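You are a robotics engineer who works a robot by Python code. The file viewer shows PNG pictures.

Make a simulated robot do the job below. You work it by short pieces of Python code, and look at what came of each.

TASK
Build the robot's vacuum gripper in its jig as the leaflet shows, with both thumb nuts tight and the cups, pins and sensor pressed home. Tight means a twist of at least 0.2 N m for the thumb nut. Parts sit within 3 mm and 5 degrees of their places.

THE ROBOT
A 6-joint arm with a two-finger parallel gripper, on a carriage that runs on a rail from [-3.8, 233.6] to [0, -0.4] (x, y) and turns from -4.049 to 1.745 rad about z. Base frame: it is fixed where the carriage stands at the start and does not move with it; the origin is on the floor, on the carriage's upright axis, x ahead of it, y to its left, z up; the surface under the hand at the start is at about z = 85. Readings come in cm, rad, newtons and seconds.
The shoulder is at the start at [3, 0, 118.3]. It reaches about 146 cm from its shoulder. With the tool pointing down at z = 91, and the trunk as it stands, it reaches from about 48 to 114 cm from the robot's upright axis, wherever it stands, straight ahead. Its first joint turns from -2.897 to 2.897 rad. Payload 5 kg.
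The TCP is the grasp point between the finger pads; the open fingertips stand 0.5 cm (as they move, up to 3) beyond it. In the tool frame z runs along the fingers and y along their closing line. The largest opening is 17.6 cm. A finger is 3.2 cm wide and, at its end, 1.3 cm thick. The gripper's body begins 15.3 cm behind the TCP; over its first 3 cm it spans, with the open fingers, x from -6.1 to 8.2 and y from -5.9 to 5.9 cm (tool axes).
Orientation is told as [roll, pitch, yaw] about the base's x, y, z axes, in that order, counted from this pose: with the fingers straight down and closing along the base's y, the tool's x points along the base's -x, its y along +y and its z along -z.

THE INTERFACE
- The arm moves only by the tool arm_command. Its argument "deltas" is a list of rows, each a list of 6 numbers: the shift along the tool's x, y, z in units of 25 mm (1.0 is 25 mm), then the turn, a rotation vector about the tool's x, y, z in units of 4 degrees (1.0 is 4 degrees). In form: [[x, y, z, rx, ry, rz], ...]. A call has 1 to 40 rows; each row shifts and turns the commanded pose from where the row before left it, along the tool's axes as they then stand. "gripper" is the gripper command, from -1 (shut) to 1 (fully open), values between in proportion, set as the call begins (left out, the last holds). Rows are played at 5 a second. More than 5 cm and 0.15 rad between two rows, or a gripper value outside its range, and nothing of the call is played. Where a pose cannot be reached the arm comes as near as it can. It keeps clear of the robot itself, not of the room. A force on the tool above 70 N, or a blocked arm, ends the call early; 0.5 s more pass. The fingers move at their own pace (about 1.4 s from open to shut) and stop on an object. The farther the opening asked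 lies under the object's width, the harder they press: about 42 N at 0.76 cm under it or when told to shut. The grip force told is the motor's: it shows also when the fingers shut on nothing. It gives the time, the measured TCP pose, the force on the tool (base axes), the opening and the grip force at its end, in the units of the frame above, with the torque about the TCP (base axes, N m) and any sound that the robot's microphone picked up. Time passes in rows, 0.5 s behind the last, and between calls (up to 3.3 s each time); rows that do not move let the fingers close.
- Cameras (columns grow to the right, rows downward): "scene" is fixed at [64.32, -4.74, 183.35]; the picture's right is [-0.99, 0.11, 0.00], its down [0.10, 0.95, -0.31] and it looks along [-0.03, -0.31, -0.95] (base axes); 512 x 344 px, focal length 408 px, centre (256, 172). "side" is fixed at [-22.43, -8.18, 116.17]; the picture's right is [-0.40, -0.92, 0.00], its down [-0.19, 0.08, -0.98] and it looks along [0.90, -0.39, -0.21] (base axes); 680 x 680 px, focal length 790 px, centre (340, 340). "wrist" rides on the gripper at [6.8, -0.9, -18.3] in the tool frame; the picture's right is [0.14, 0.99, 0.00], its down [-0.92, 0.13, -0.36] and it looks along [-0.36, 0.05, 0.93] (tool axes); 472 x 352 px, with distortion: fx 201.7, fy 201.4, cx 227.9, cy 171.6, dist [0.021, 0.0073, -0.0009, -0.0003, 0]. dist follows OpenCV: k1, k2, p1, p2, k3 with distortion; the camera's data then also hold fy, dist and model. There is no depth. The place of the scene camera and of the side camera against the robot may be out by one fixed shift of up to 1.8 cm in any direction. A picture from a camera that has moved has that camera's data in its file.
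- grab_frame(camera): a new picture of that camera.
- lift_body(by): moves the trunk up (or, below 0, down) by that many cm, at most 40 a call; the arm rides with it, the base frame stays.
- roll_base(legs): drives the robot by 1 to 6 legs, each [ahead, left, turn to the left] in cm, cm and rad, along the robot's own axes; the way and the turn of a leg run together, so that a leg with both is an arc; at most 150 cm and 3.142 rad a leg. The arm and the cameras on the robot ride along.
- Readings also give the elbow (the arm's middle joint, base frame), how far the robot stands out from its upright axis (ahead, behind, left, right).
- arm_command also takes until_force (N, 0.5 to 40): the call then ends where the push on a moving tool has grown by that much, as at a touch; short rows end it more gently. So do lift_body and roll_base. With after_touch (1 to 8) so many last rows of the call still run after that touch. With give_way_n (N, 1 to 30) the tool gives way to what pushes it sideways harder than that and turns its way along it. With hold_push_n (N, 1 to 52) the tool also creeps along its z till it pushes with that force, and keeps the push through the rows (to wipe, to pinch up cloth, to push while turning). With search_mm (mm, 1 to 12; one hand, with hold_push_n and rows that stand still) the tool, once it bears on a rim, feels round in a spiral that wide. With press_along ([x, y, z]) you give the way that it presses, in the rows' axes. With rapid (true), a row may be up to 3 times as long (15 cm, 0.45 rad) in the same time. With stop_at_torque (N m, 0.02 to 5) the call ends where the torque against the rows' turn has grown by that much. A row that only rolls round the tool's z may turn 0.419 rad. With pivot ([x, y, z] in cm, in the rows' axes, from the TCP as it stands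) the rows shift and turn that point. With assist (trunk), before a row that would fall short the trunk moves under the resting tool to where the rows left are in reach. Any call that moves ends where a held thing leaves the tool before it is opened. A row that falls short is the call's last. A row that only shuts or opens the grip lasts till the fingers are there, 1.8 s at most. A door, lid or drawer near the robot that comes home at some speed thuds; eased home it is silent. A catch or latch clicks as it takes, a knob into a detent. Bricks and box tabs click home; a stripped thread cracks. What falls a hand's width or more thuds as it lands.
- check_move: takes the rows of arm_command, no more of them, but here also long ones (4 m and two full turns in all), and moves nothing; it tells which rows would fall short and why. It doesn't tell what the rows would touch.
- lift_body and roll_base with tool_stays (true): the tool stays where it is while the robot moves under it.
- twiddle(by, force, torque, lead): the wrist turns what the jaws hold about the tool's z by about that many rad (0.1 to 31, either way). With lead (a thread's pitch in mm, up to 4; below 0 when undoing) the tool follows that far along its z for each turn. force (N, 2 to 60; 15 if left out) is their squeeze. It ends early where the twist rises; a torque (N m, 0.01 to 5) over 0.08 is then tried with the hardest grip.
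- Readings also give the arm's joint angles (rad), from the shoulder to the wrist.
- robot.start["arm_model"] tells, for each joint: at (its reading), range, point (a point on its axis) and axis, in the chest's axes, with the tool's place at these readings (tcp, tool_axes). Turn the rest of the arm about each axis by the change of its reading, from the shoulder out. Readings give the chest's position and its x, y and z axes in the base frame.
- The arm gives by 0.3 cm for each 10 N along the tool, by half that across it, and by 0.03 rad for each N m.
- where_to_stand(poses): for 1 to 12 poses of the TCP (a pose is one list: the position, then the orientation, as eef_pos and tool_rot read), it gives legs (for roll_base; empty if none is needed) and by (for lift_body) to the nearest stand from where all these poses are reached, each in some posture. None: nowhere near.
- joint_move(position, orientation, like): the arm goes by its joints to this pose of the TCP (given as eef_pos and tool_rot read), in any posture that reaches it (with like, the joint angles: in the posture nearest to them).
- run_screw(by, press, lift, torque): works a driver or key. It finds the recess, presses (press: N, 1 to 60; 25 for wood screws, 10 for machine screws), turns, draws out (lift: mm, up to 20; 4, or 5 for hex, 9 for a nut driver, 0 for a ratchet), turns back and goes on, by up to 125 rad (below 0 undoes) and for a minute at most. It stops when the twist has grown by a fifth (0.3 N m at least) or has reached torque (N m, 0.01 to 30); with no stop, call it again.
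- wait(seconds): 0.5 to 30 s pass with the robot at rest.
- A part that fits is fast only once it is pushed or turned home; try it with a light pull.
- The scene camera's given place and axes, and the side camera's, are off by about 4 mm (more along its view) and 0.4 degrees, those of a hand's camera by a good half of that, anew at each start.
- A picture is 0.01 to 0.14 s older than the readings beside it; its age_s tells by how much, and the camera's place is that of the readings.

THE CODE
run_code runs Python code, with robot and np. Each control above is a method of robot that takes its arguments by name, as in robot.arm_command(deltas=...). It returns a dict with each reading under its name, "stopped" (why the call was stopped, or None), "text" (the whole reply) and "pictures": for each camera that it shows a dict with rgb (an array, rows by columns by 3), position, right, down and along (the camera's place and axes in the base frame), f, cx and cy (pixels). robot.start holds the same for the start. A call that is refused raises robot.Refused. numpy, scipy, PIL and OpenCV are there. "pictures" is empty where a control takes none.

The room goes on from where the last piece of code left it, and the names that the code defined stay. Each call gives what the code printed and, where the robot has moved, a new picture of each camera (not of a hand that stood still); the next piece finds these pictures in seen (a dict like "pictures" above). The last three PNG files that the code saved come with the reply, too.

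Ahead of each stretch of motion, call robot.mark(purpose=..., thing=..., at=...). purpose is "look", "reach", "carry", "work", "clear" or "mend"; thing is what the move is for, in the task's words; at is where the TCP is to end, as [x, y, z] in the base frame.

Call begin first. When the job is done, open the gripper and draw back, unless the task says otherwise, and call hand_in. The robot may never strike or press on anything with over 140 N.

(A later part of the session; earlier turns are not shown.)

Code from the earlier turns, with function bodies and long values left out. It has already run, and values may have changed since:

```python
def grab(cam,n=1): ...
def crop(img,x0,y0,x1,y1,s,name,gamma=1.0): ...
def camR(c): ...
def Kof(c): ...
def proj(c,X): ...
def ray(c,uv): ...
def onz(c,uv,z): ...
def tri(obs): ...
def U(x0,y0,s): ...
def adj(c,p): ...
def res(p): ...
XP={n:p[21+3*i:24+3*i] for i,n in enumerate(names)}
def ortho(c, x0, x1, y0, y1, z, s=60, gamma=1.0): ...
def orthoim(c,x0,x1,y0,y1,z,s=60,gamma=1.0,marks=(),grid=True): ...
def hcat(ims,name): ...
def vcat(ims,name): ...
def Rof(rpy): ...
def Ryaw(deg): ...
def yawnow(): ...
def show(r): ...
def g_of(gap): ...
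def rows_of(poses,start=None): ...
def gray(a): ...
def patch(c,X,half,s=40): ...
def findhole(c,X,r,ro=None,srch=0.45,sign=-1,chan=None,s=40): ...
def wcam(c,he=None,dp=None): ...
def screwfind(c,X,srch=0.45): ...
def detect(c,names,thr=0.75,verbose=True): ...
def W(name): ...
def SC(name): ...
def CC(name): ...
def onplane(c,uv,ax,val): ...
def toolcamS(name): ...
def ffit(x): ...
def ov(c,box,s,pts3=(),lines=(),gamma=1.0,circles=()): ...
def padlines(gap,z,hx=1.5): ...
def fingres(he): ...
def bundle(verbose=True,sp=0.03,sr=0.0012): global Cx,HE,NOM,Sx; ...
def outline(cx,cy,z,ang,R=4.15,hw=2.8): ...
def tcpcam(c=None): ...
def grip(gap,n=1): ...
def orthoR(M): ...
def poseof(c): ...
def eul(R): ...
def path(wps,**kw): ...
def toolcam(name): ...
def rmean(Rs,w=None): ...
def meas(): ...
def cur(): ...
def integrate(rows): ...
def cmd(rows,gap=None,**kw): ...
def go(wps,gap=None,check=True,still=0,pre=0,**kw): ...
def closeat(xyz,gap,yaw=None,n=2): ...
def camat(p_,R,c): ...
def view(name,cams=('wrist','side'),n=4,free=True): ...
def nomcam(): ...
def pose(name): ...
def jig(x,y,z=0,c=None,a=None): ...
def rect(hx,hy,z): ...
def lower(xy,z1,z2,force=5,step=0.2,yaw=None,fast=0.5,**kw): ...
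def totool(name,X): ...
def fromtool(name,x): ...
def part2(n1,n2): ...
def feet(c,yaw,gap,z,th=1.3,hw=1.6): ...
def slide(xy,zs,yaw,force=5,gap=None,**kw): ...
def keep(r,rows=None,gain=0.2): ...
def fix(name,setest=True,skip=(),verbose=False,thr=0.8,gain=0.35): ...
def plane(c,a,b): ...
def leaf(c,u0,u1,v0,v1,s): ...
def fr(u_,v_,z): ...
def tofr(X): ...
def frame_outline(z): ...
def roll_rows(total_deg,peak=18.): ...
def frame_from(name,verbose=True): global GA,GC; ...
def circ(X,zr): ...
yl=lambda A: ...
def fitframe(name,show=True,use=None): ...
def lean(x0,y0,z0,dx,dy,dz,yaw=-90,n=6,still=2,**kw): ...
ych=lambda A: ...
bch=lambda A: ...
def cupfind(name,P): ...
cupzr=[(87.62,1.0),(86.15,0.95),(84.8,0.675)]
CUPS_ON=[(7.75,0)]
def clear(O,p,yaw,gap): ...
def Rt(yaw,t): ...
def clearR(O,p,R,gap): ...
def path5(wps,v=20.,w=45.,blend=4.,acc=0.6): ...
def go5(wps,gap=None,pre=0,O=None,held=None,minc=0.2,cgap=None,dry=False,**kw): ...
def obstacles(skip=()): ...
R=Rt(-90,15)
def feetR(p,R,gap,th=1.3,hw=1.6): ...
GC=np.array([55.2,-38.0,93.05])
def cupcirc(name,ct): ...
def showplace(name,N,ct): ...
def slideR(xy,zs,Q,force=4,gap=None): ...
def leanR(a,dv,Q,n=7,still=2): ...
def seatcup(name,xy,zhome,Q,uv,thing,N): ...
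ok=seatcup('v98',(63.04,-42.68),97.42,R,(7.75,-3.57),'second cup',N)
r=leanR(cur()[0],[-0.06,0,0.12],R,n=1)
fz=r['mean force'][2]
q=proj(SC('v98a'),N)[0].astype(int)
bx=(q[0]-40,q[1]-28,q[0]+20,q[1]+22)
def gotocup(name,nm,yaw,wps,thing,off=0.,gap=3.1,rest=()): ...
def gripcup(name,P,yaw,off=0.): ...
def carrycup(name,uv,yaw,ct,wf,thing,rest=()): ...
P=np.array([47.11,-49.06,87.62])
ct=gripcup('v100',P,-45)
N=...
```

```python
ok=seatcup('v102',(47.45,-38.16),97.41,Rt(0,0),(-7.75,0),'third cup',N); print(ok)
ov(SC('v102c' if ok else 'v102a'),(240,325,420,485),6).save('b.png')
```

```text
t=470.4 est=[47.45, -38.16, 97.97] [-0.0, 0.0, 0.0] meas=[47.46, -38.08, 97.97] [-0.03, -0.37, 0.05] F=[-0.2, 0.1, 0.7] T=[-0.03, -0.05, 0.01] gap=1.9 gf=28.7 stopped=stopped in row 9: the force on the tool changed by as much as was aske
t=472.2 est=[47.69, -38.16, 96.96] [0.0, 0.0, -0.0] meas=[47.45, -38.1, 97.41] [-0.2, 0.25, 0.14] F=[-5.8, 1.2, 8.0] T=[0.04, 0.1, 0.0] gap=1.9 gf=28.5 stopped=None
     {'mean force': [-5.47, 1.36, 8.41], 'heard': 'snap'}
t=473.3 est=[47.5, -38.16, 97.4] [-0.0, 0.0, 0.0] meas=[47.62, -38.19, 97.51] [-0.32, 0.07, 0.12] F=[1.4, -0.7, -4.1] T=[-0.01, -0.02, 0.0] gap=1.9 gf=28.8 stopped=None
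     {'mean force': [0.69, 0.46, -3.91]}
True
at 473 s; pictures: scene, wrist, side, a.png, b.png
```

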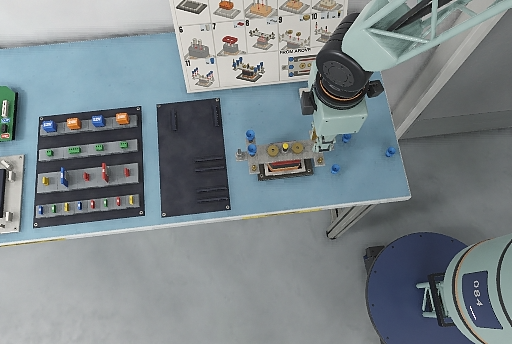

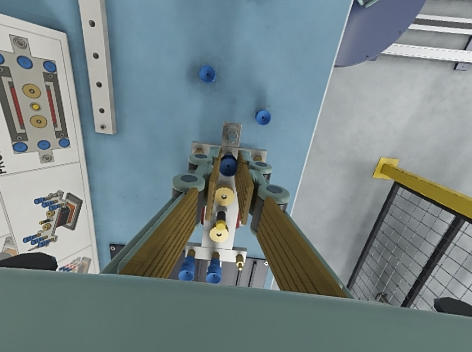

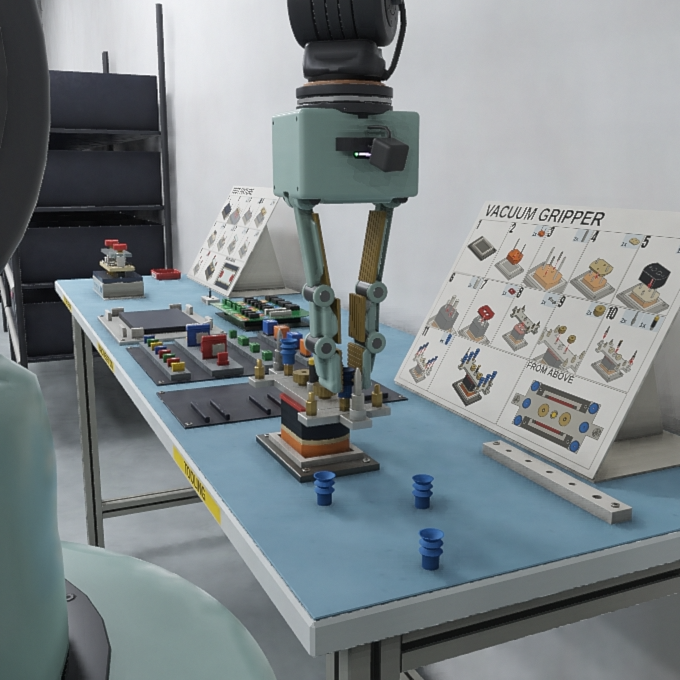

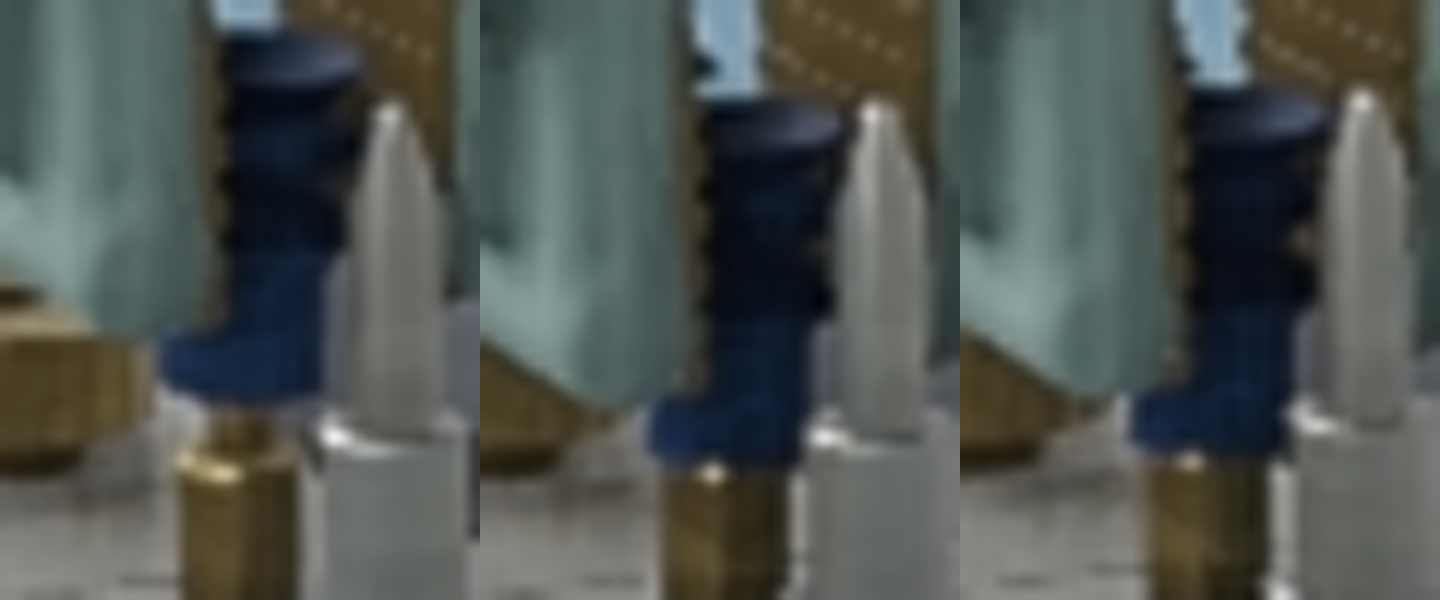

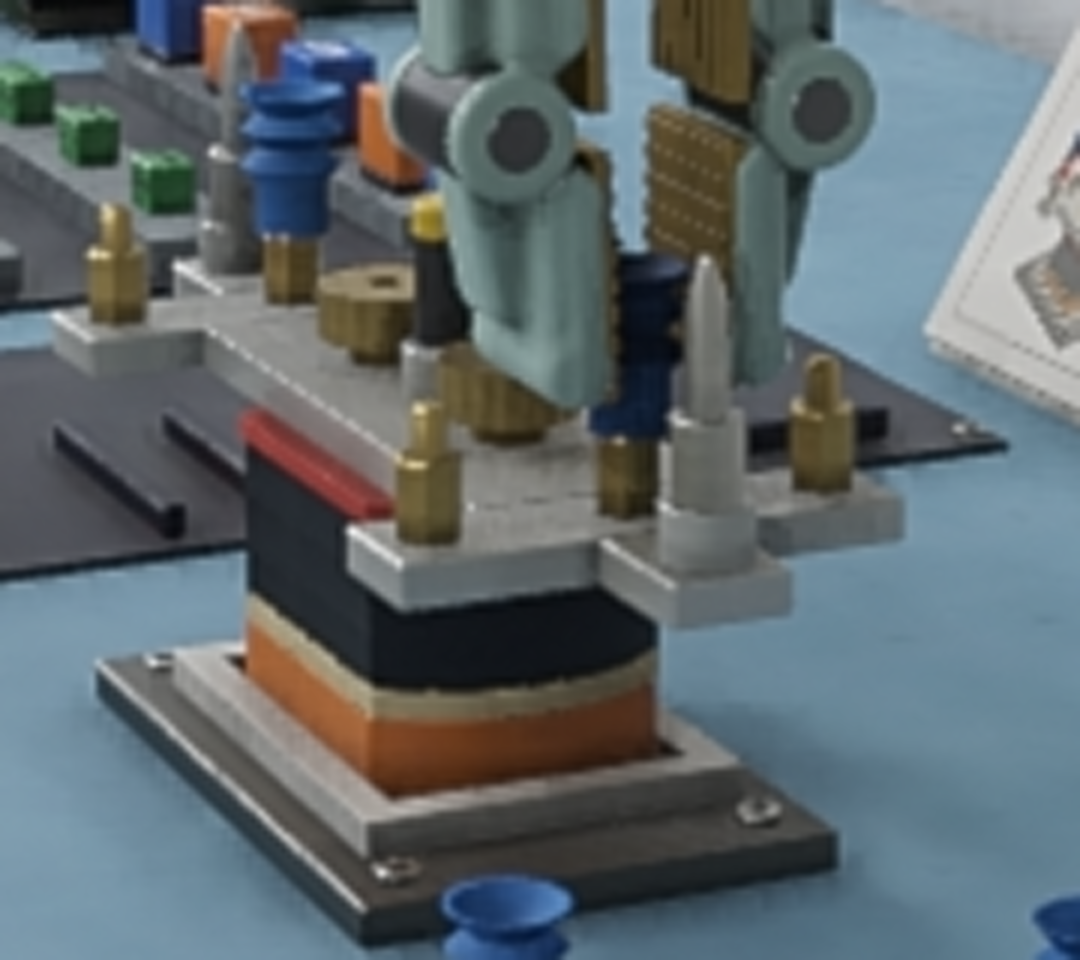

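```python
CUPS_ON.append((-7.75,0)); p0=cur()[0]
robot.mark(purpose='clear',thing='third cup',at=[float(p0[0]),float(p0[1]),100.6])
P,Y=gotocup('v103','cupC',-37,[(p0[0],p0[1],101.6,0,0),(42.4,-33.4,101.3,-35,0)],'fourth cup',off=-0.5,gap=2.9,rest=('cupD',))
```

```text
clearance [0.4, 0.8, 1.2, 1.4, 1.2, 1.5, 2.2, 1.3, 1.1, 1.1] min 0.43 
t=477.0 est=[42.38, -33.72, 91.54] [-0.07, -0.02, -37.02] meas=[42.32, -33.83, 91.72] [-0.33, -0.08, -37.11] F=[-0.6, -0.7, -0.3] T=[-0.01, 0.05, 0.0] gap=2.91 gf=0.0 stopped=None
fix v103 2 features; tcp [ 42.38 -33.84  91.66] [ -0.24  -0.09 -37.06] est was [ 42.38 -33.72  91.54]
rim [ 42.745 -34.002  87.62 ] 0.81 hole [ 42.877 -34.019  86.9  ] 0.51
at 477 s; pictures: scene, wrist, side, a.png, b.png
```

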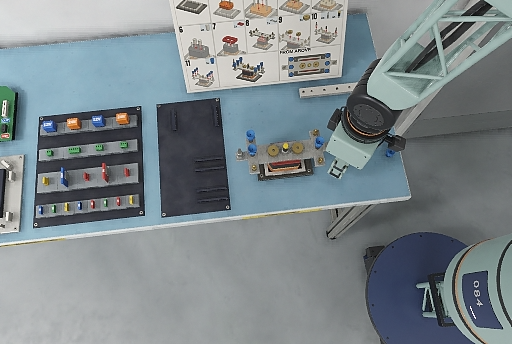

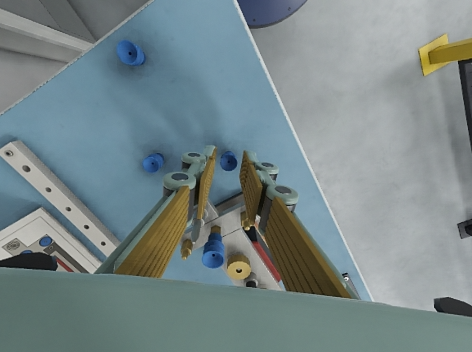

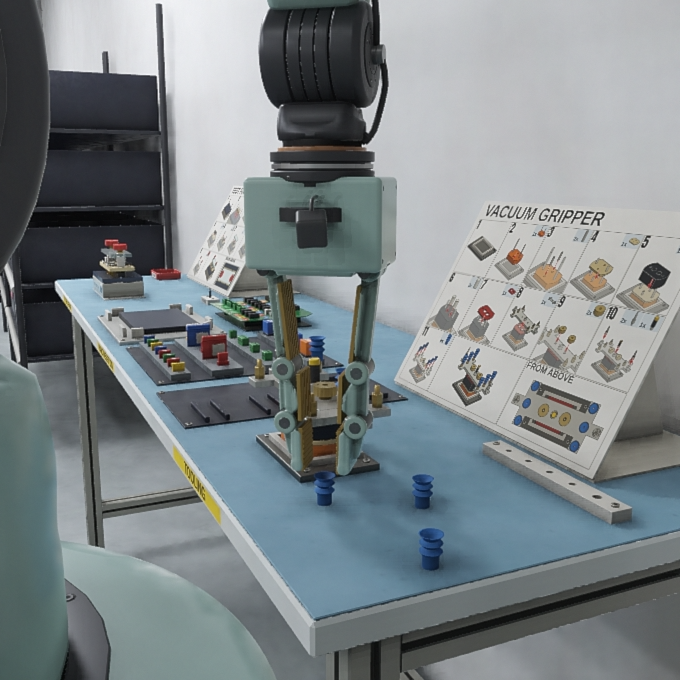

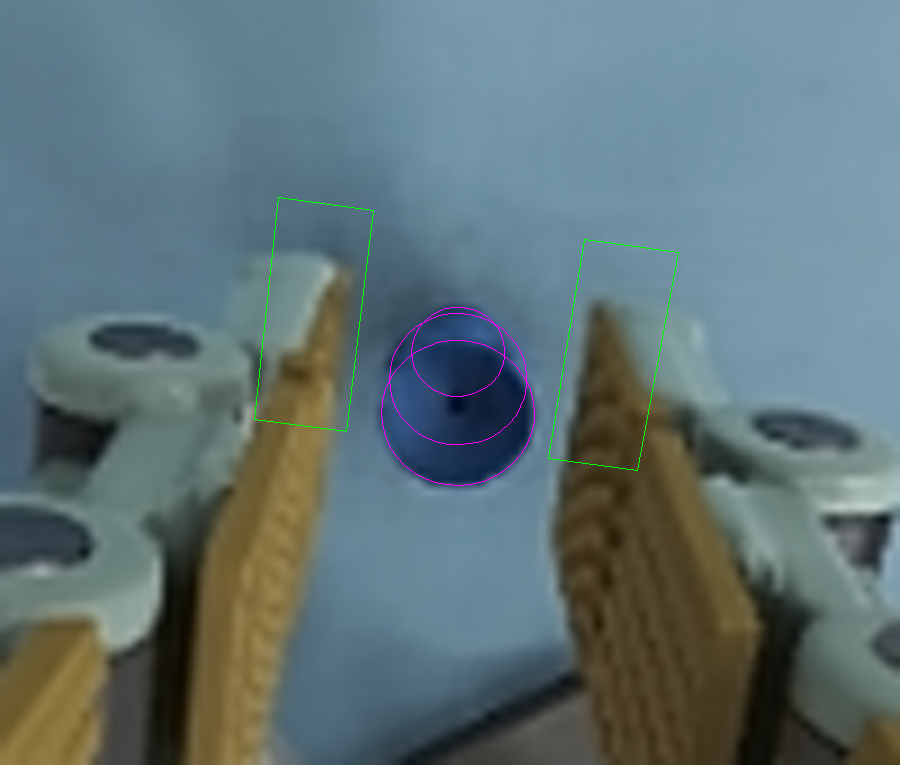

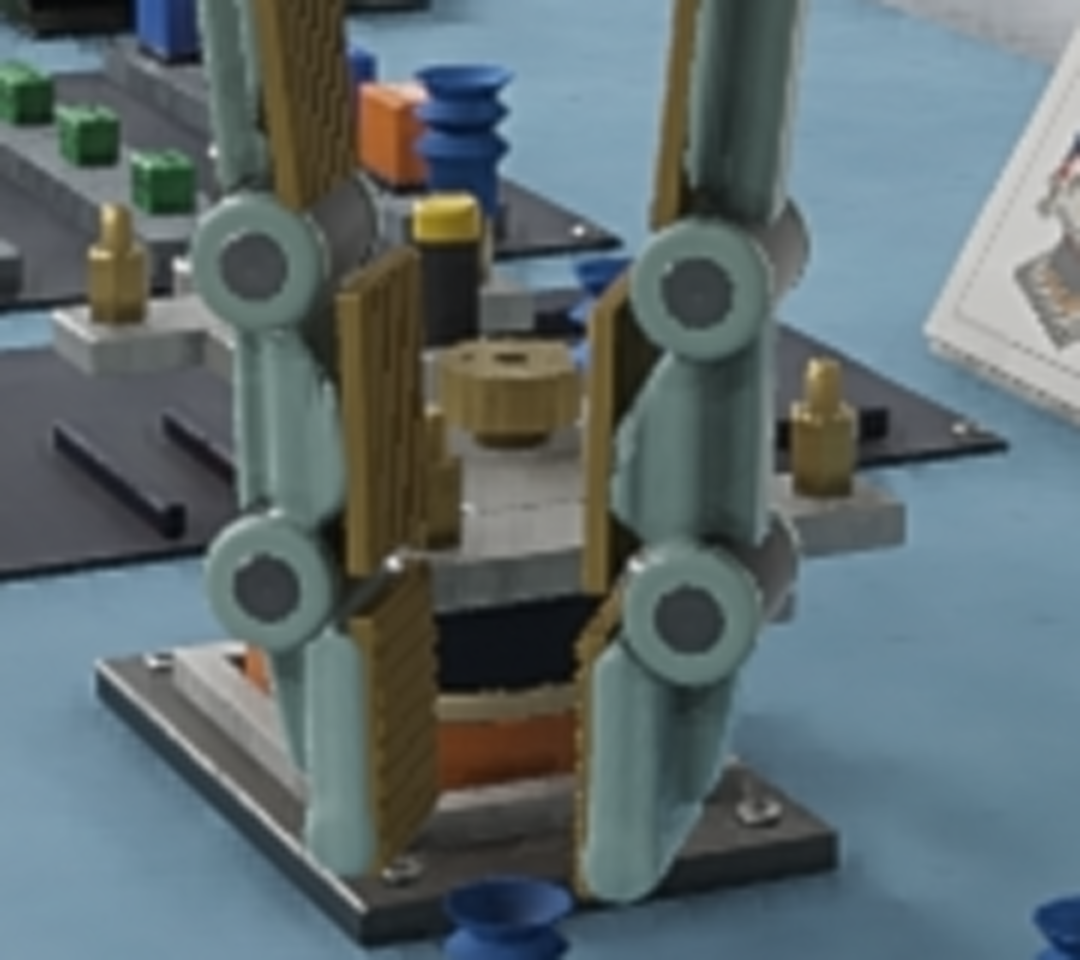

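```python
P=np.array([42.79,-34.01,87.62])
ct=gripcup('v104',P,-37,off=-0.5)
N,T=carrycup('v105',(-7.75,3.57),-90,ct,lambda p0,T:[(p0[0]-0.2,p0[1]+0.4,96.0,-42,0),(43.4,-32.7,100.2,-66,0),(T[0]-0.2,T[1]+0.2,100.2,-90,0)],'fourth cup',rest=('cupD',))
```

```text
t=478.3 est=[42.38, -33.69, 88.82] [-0.07, -0.01, -37.02] meas=[42.33, -33.63, 88.89] [-0.35, -0.07, -37.1] F=[-0.3, 0.2, -0.9] T=[0.04, -0.05, 0.0] gap=2.82 gf=0.1 stopped=None
t=479.5 est=[42.4, -33.73, 88.81] [-0.13, -0.02, -37.03] meas=[42.43, -33.81, 88.76] [-0.37, -0.04, -37.09] F=[0.3, 0.4, -0.4] T=[-0.03, 0.01, -0.03] gap=1.83 gf=28.5 stopped=None
     {'mean force': [-0.06, -0.44, 0.02]}
fix v104 2 features; tcp [ 42.46 -33.77  88.82] [ -0.22  -0.07 -37.05] est was [ 42.4  -33.73  88.81]
cup top in tool [-0.40281145  0.01254943  1.19906089]
clearance [1.1, 1.2, 1.4, 1.7, 2.2, 2.5, 2.7, 2.6, 2.0, 1.6, 1.5] min 1.04 ('held', [3.8, 2.8, 2.4, 2.5, 2.9, 2.9, 2.5, 1.9, 1.7, 1.1, 0.7])
t=482.3 est=[47.37, -34.11, 99.01] [0.03, -0.0, -89.96] meas=[47.27, -33.9, 99.07] [0.14, -0.0, -89.79] F=[0.5, 0.3, -0.3] T=[0.01, 0.03, -0.02] gap=1.83 gf=28.4 stopped=None
fix v105 5 features; tcp [ 47.31 -33.98  99.06] [  0.09  -0.   -89.83] est was [ 47.37 -34.11  99.01]
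nf [ 58.101 -37.869  93.52 ] d [0.021 0.081] 0.82
nfh [ 58.188 -37.968  93.52 ] d [ 0.109 -0.019] 0.77
n-8-4 [ 47.571 -41.86   93.   ] d [ 0.058 -0.155] 0.79
cup bottom [ 47.32 -34.38  95.04] nipple [ 47.39 -34.57  94.33] est [ 47.35 -34.07  99.03]
at 482 s; pictures: scene, wrist, side, c.png, a.png, b.png
```

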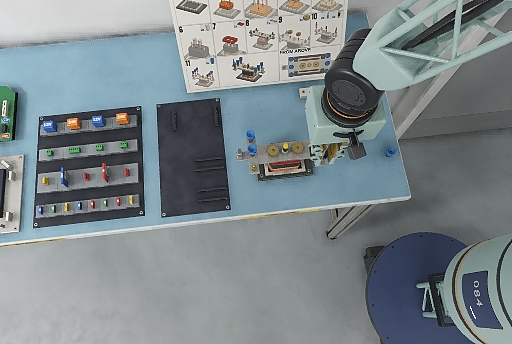

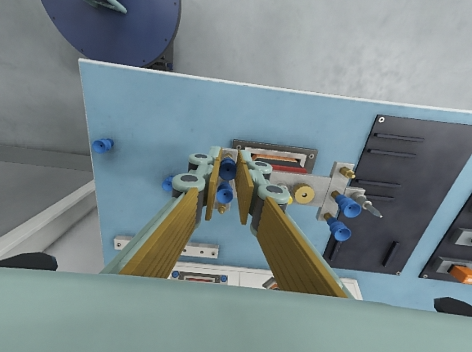

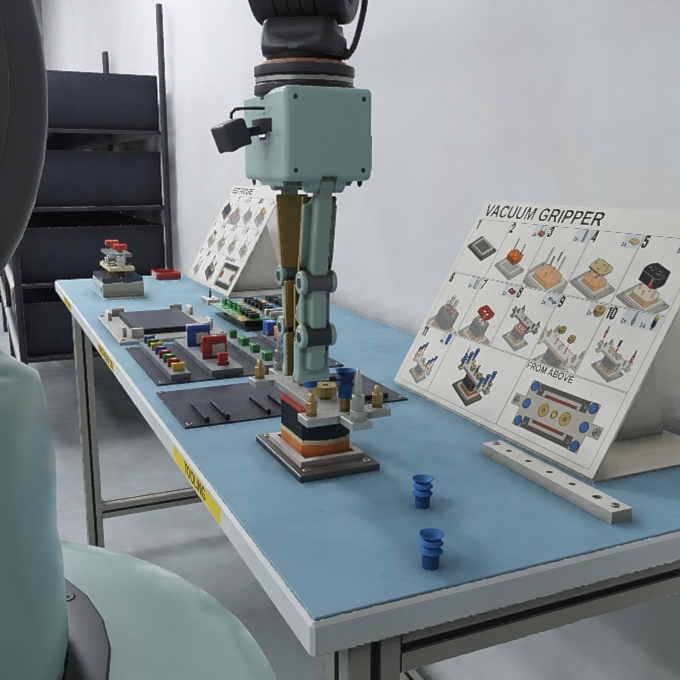

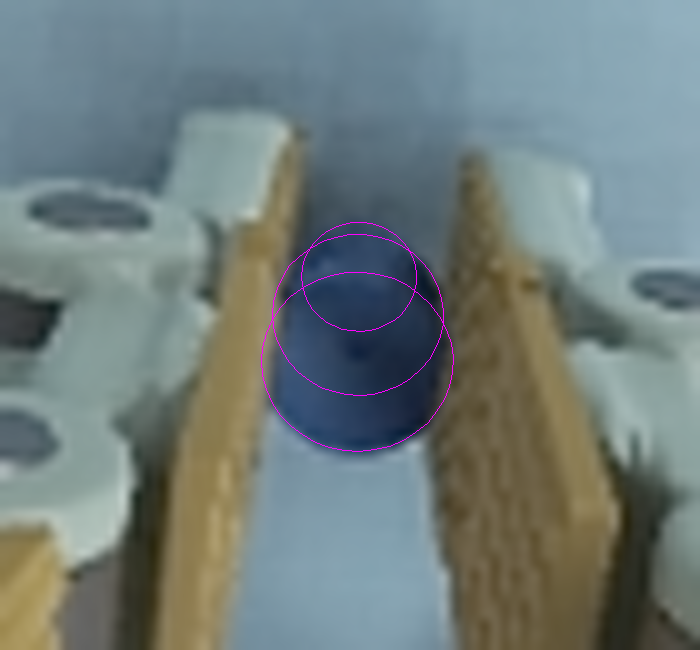

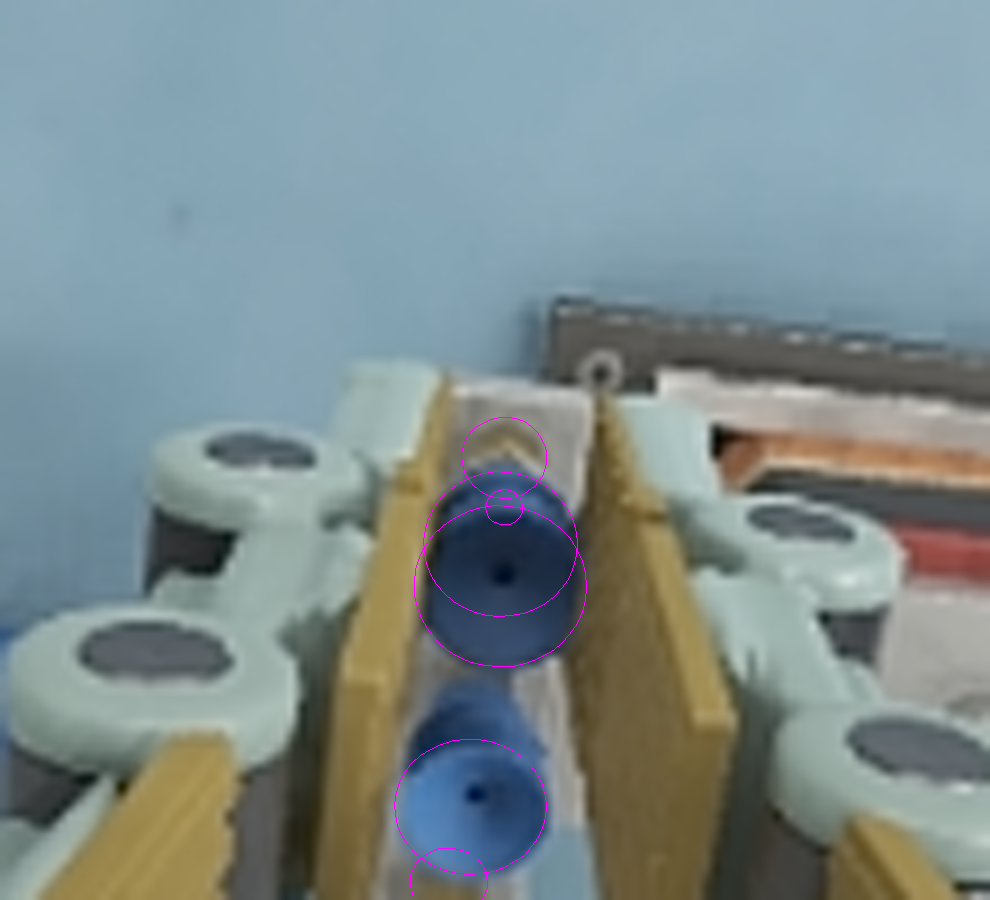

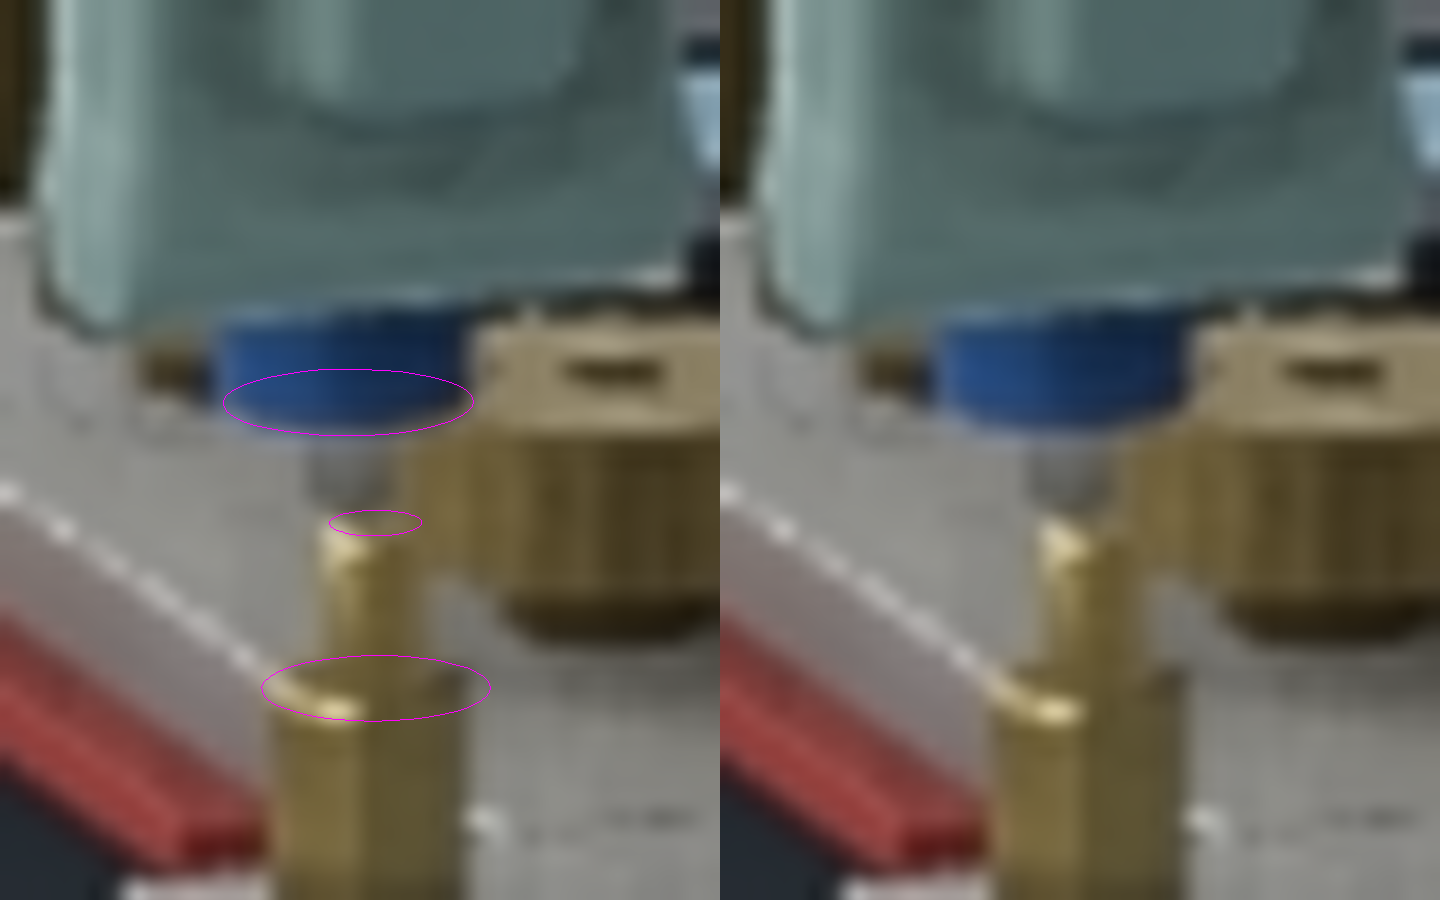

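```python
ok=seatcup('v106',(47.41,-34.19),97.43,Rt(-90,0),(-7.75,3.57),'fourth cup',N); print(ok)
ov(SC('v106c' if ok else 'v106a'),(240,325,420,485),6).save('b.png')
```

```text
t=484.6 est=[47.41, -34.19, 98.04] [0.0, 0.0, -90.0] meas=[47.2, -34.24, 98.04] [0.17, -0.05, -89.78] F=[0.6, 0.6, -0.3] T=[0.02, -0.02, 0.0] gap=1.83 gf=28.4 stopped=stopped in row 9: the force on the tool changed by as much as was aske
t=486.5 est=[47.65, -34.3, 96.98] [0.0, 0.0, -90.0] meas=[47.3, -34.21, 97.48] [-0.18, 0.08, -89.91] F=[-6.0, 3.7, 13.0] T=[0.05, 0.15, -0.04] gap=1.83 gf=28.3 stopped=None
     {'mean force': [-5.61, 3.45, 12.57], 'heard': 'snap'}
t=487.6 est=[47.46, -34.21, 97.55] [0.0, 0.0, -90.0] meas=[47.29, -34.25, 97.49] [0.28, 0.0, -89.94] F=[1.3, -0.3, -3.8] T=[0.01, -0.07, 0.03] gap=1.83 gf=28.4 stopped=None
     {'mean force': [1.34, -0.32, -3.37]}
True
at 488 s; pictures: scene, wrist, side, a.png, b.png
```

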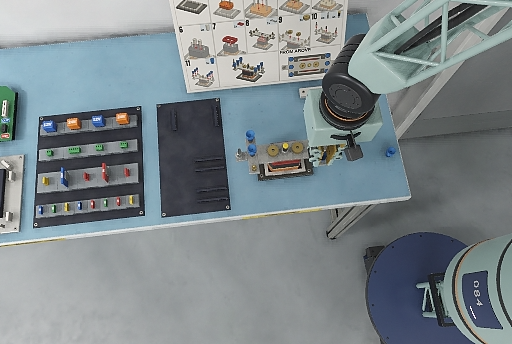

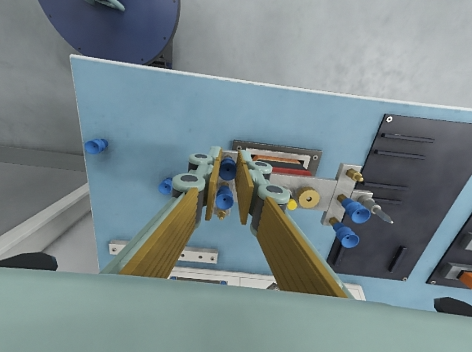

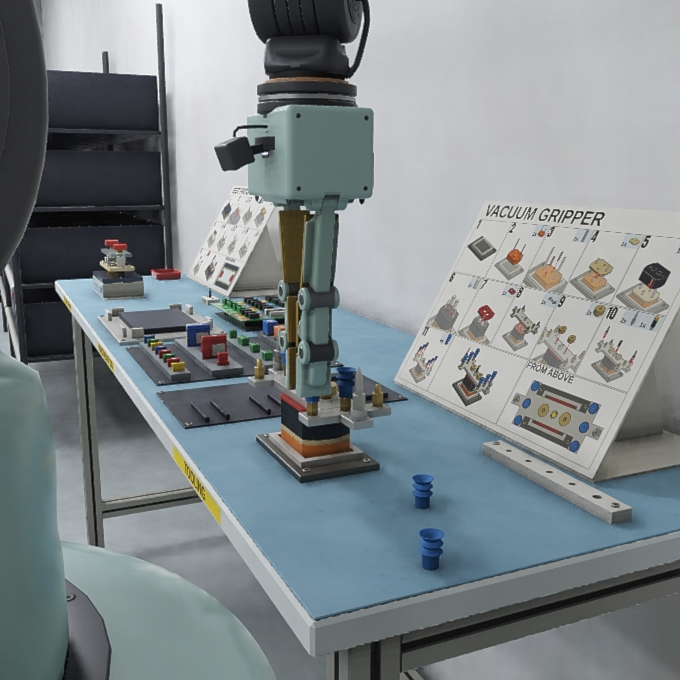

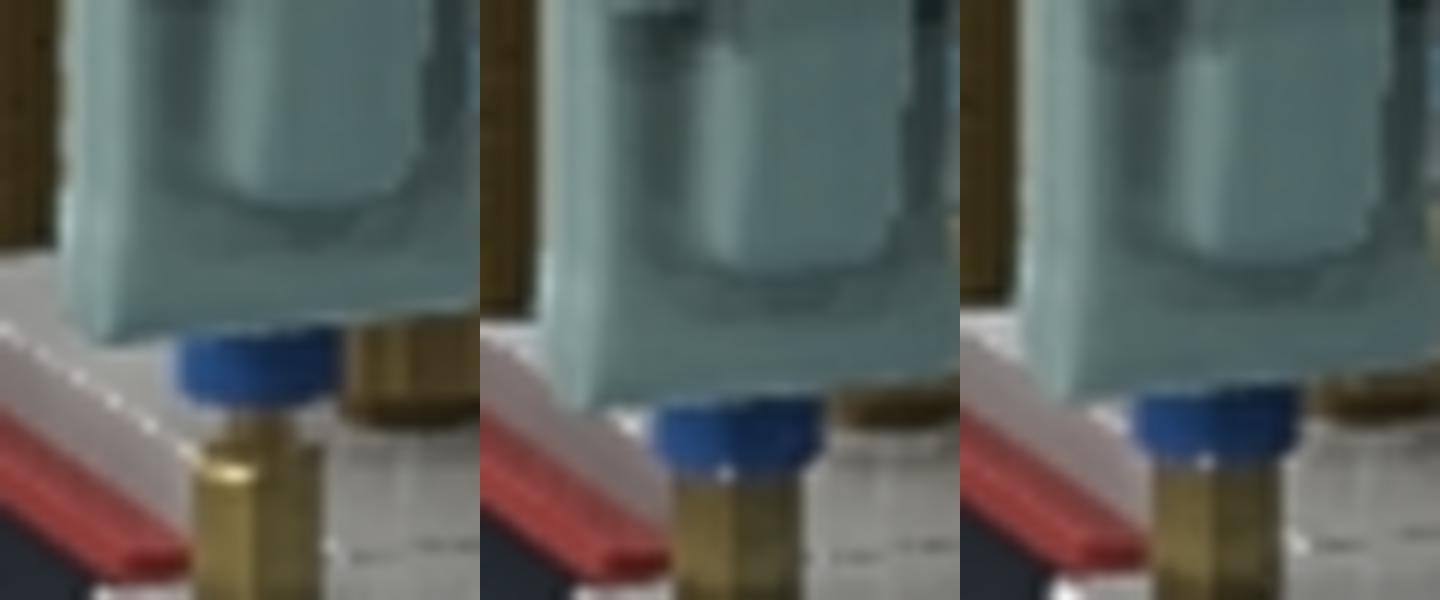

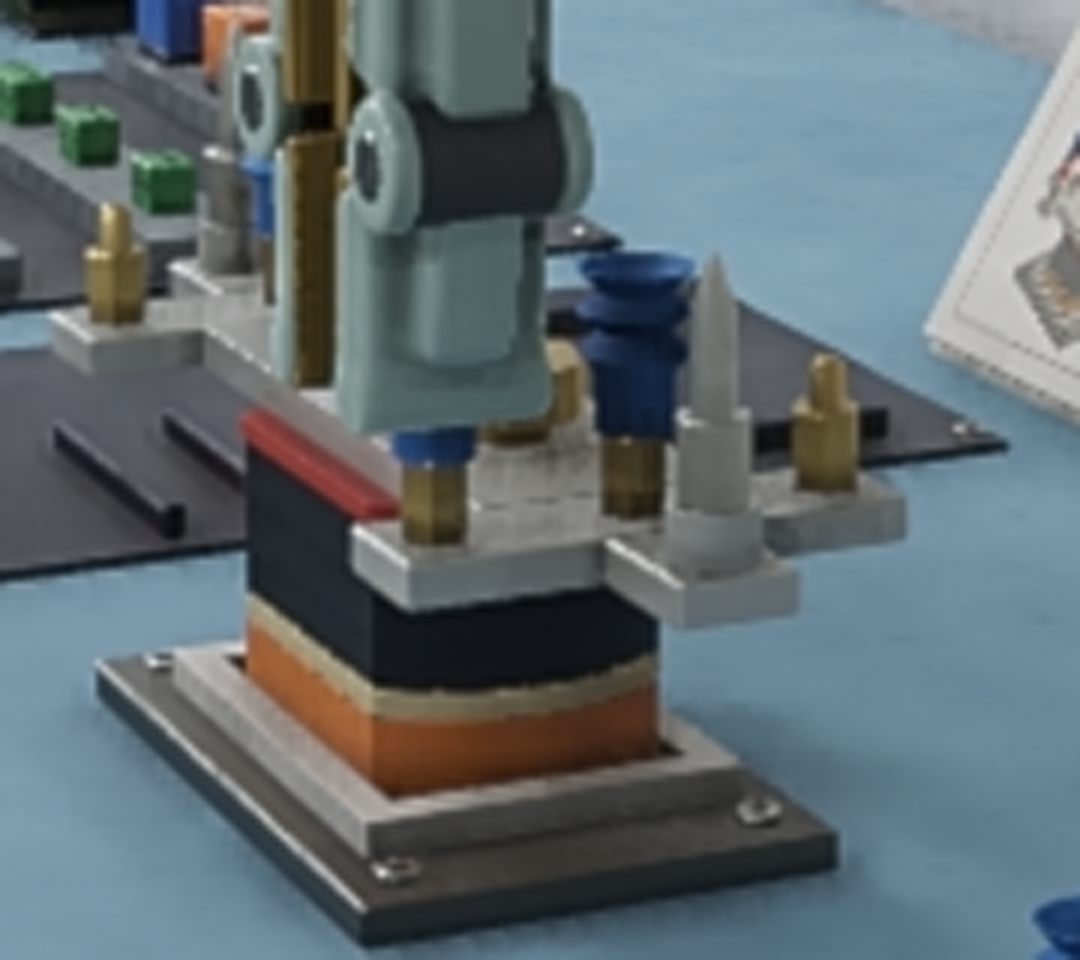

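```python
CUPS_ON.append((-7.75,3.57)); p0=cur()[0]
robot.mark(purpose='clear',thing='fourth cup',at=[float(p0[0]),float(p0[1]),100.8])
P,Y=gotocup('v107','cupD',-90,[(p0[0],p0[1],102.2,-90,0),(39.0,-41.5,102.0,-90,0)],'fifth cup',off=0.3,gap=3.0,rest=())
o=fitframe('v107')
```

```text
clearance [0.4, 0.6, 2.1, 2.1, 1.9, 2.9, 2.5, 2.5, 1.7, 1.6] min 0.43 
t=491.6 est=[38.53, -42.48, 91.51] [0.03, 0.02, -89.96] meas=[38.39, -42.62, 91.54] [0.16, 0.12, -89.79] F=[-1.4, 0.2, -0.7] T=[-0.08, -0.03, 0.0] gap=2.98 gf=0.0 stopped=None
fix v107 2 features; tcp [ 38.4  -42.57  91.54] [ 3.000e-02  2.000e-02 -8.982e+01] est was [ 38.53 -42.48  91.51]
rim [ 38.561 -42.04   87.62 ] 0.86 hole [ 38.727 -41.902  86.9  ] 0.52
nn [ 52.344 -38.001  93.52 ] d [0.024 0.049] 0.81
nnh [ 52.411 -38.028  93.52 ] d [0.091 0.022] 0.85
at 492 s; pictures: scene, wrist, side, a.png, b.png
```

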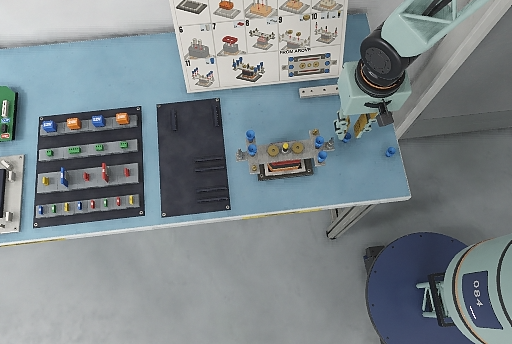

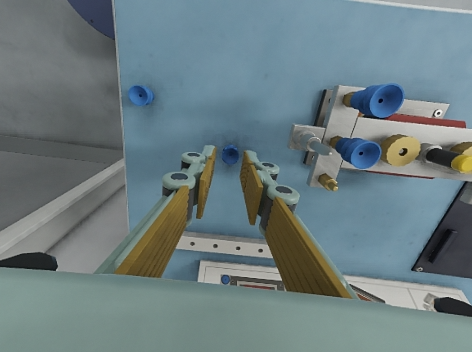

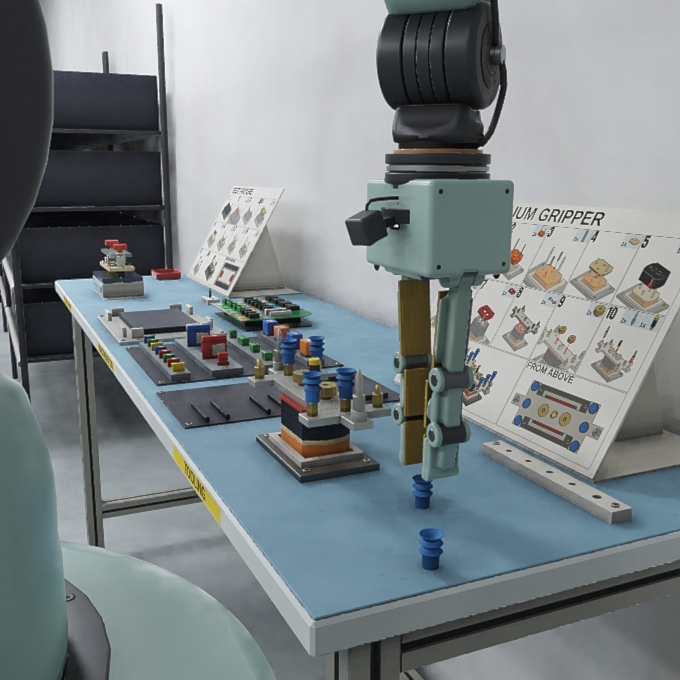

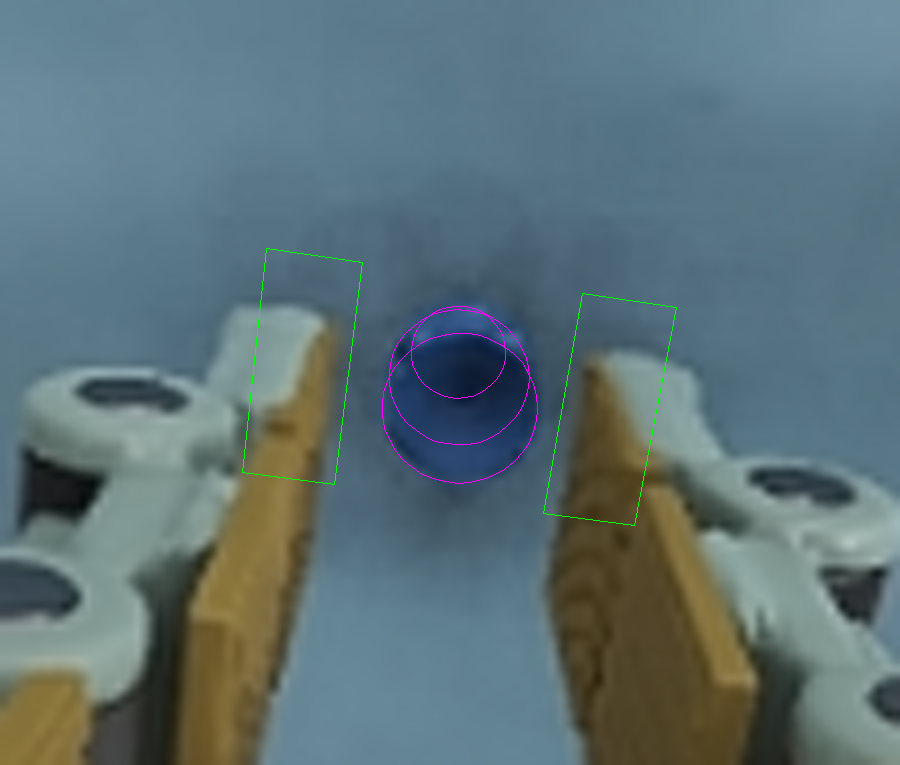

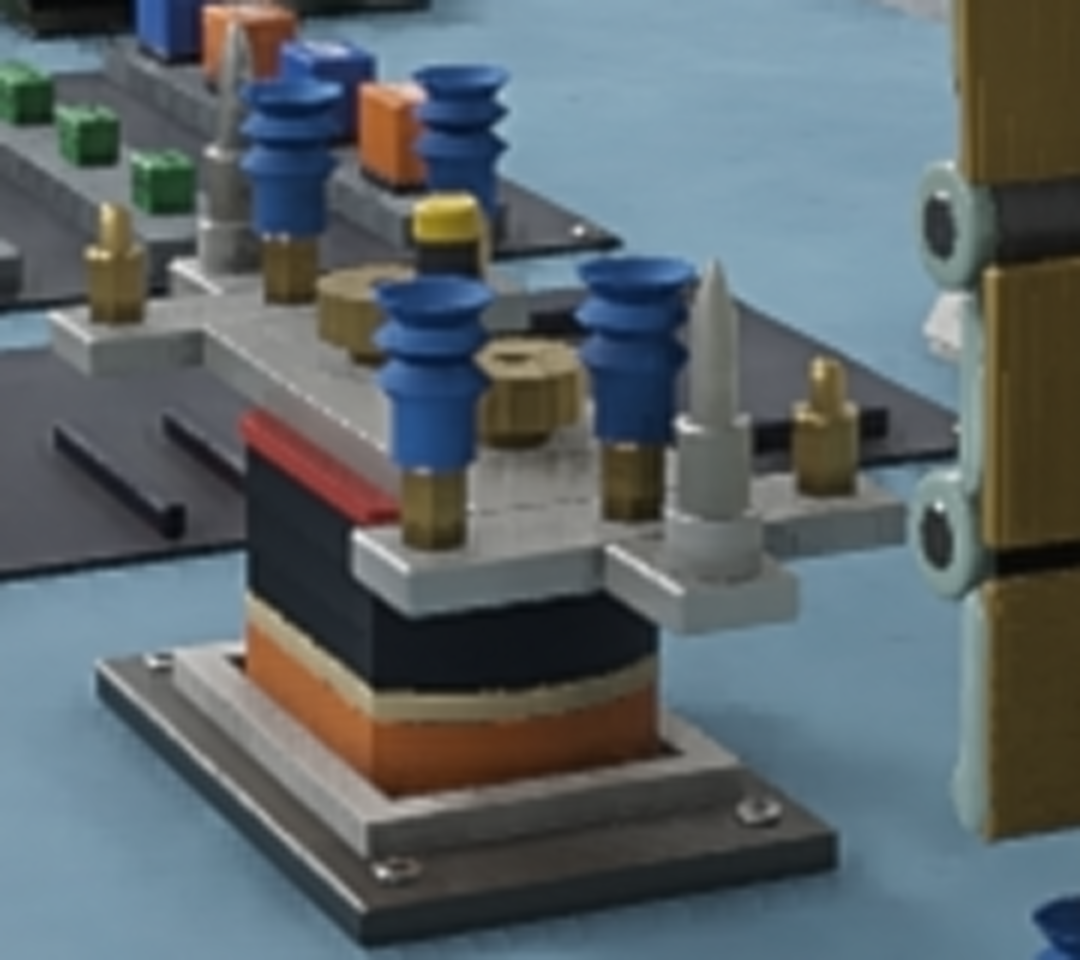

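```python
GC=np.array([55.22,-37.98,93.05]); GA=1.55
P=np.array([38.57,-42.13,87.62])
ct=gripcup('v108',P,-90,off=0.3)
N,T=carrycup('v109',(-7.75,-3.57),-90,ct,lambda p0,T:[(p0[0],p0[1],96.0,-90,0),(42.5,-42.6,100.3,-90,0),(T[0]-0.1,T[1],100.2,-90,0)],'fifth cup')
```

```text
t=492.5 est=[38.54, -42.43, 88.8] [0.02, 0.03, -90.07] meas=[38.4, -42.44, 88.79] [0.1, 0.13, -90.35] F=[-0.1, 1.3, -0.2] T=[0.06, 0.08, 0.02] gap=2.82 gf=0.1 stopped=None
t=493.6 est=[38.53, -42.42, 88.81] [0.04, 0.05, -90.12] meas=[38.38, -42.38, 88.85] [0.1, 0.14, -90.3] F=[0.1, 0.2, -0.2] T=[-0.01, 0.01, 0.02] gap=1.87 gf=29.1 stopped=None
     {'mean force': [-0.04, 0.03, -0.11]}
fix v108 1 features; tcp [ 38.47 -42.41  88.84] [ 8.00e-02  9.00e-02 -9.02e+01] est was [ 38.53 -42.42  88.81]
cup top in tool [0.27725658 0.09552249 1.22078271]
clearance [2.0, 1.9, 2.6, 2.6, 2.5, 2.2, 1.6, 1.4, 1.4] min 1.4 ('held', [5.6, 5.0, 4.7, 4.1, 3.6, 2.6, 1.8, 1.1, 0.7])
t=495.7 est=[47.61, -42.05, 99.04] [-0.03, -0.03, -89.97] meas=[47.77, -42.11, 99.12] [-0.15, -0.14, -89.86] F=[-0.6, 0.2, -0.3] T=[0.02, -0.01, 0.0] gap=1.87 gf=29.4 stopped=None
fix v109 5 features; tcp [ 47.77 -42.13  99.08] [-7.000e-02 -1.500e-01 -8.986e+01] est was [ 47.61 -42.05  99.04]
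nf [ 58.099 -37.912  93.52 ] d [-0.    -0.009] 0.81
nn [ 52.263 -38.044  93.52 ] d [-0.078  0.014] 0.88
nfh [ 58.117 -37.94   93.52 ] d [ 0.018 -0.038] 0.82
nnh [ 52.301 -38.055  93.52 ] d [-0.04   0.003] 0.88
n+8+4 [ 63.103 -34.2    93.   ] d [0.232 0.002] 0.71
cup bottom [ 47.77 -41.86  95.04] nipple [ 47.57 -41.76  94.33] est [ 47.67 -42.08  99.06]
at 496 s; pictures: scene, wrist, side, c.png, a.png, b.png
```

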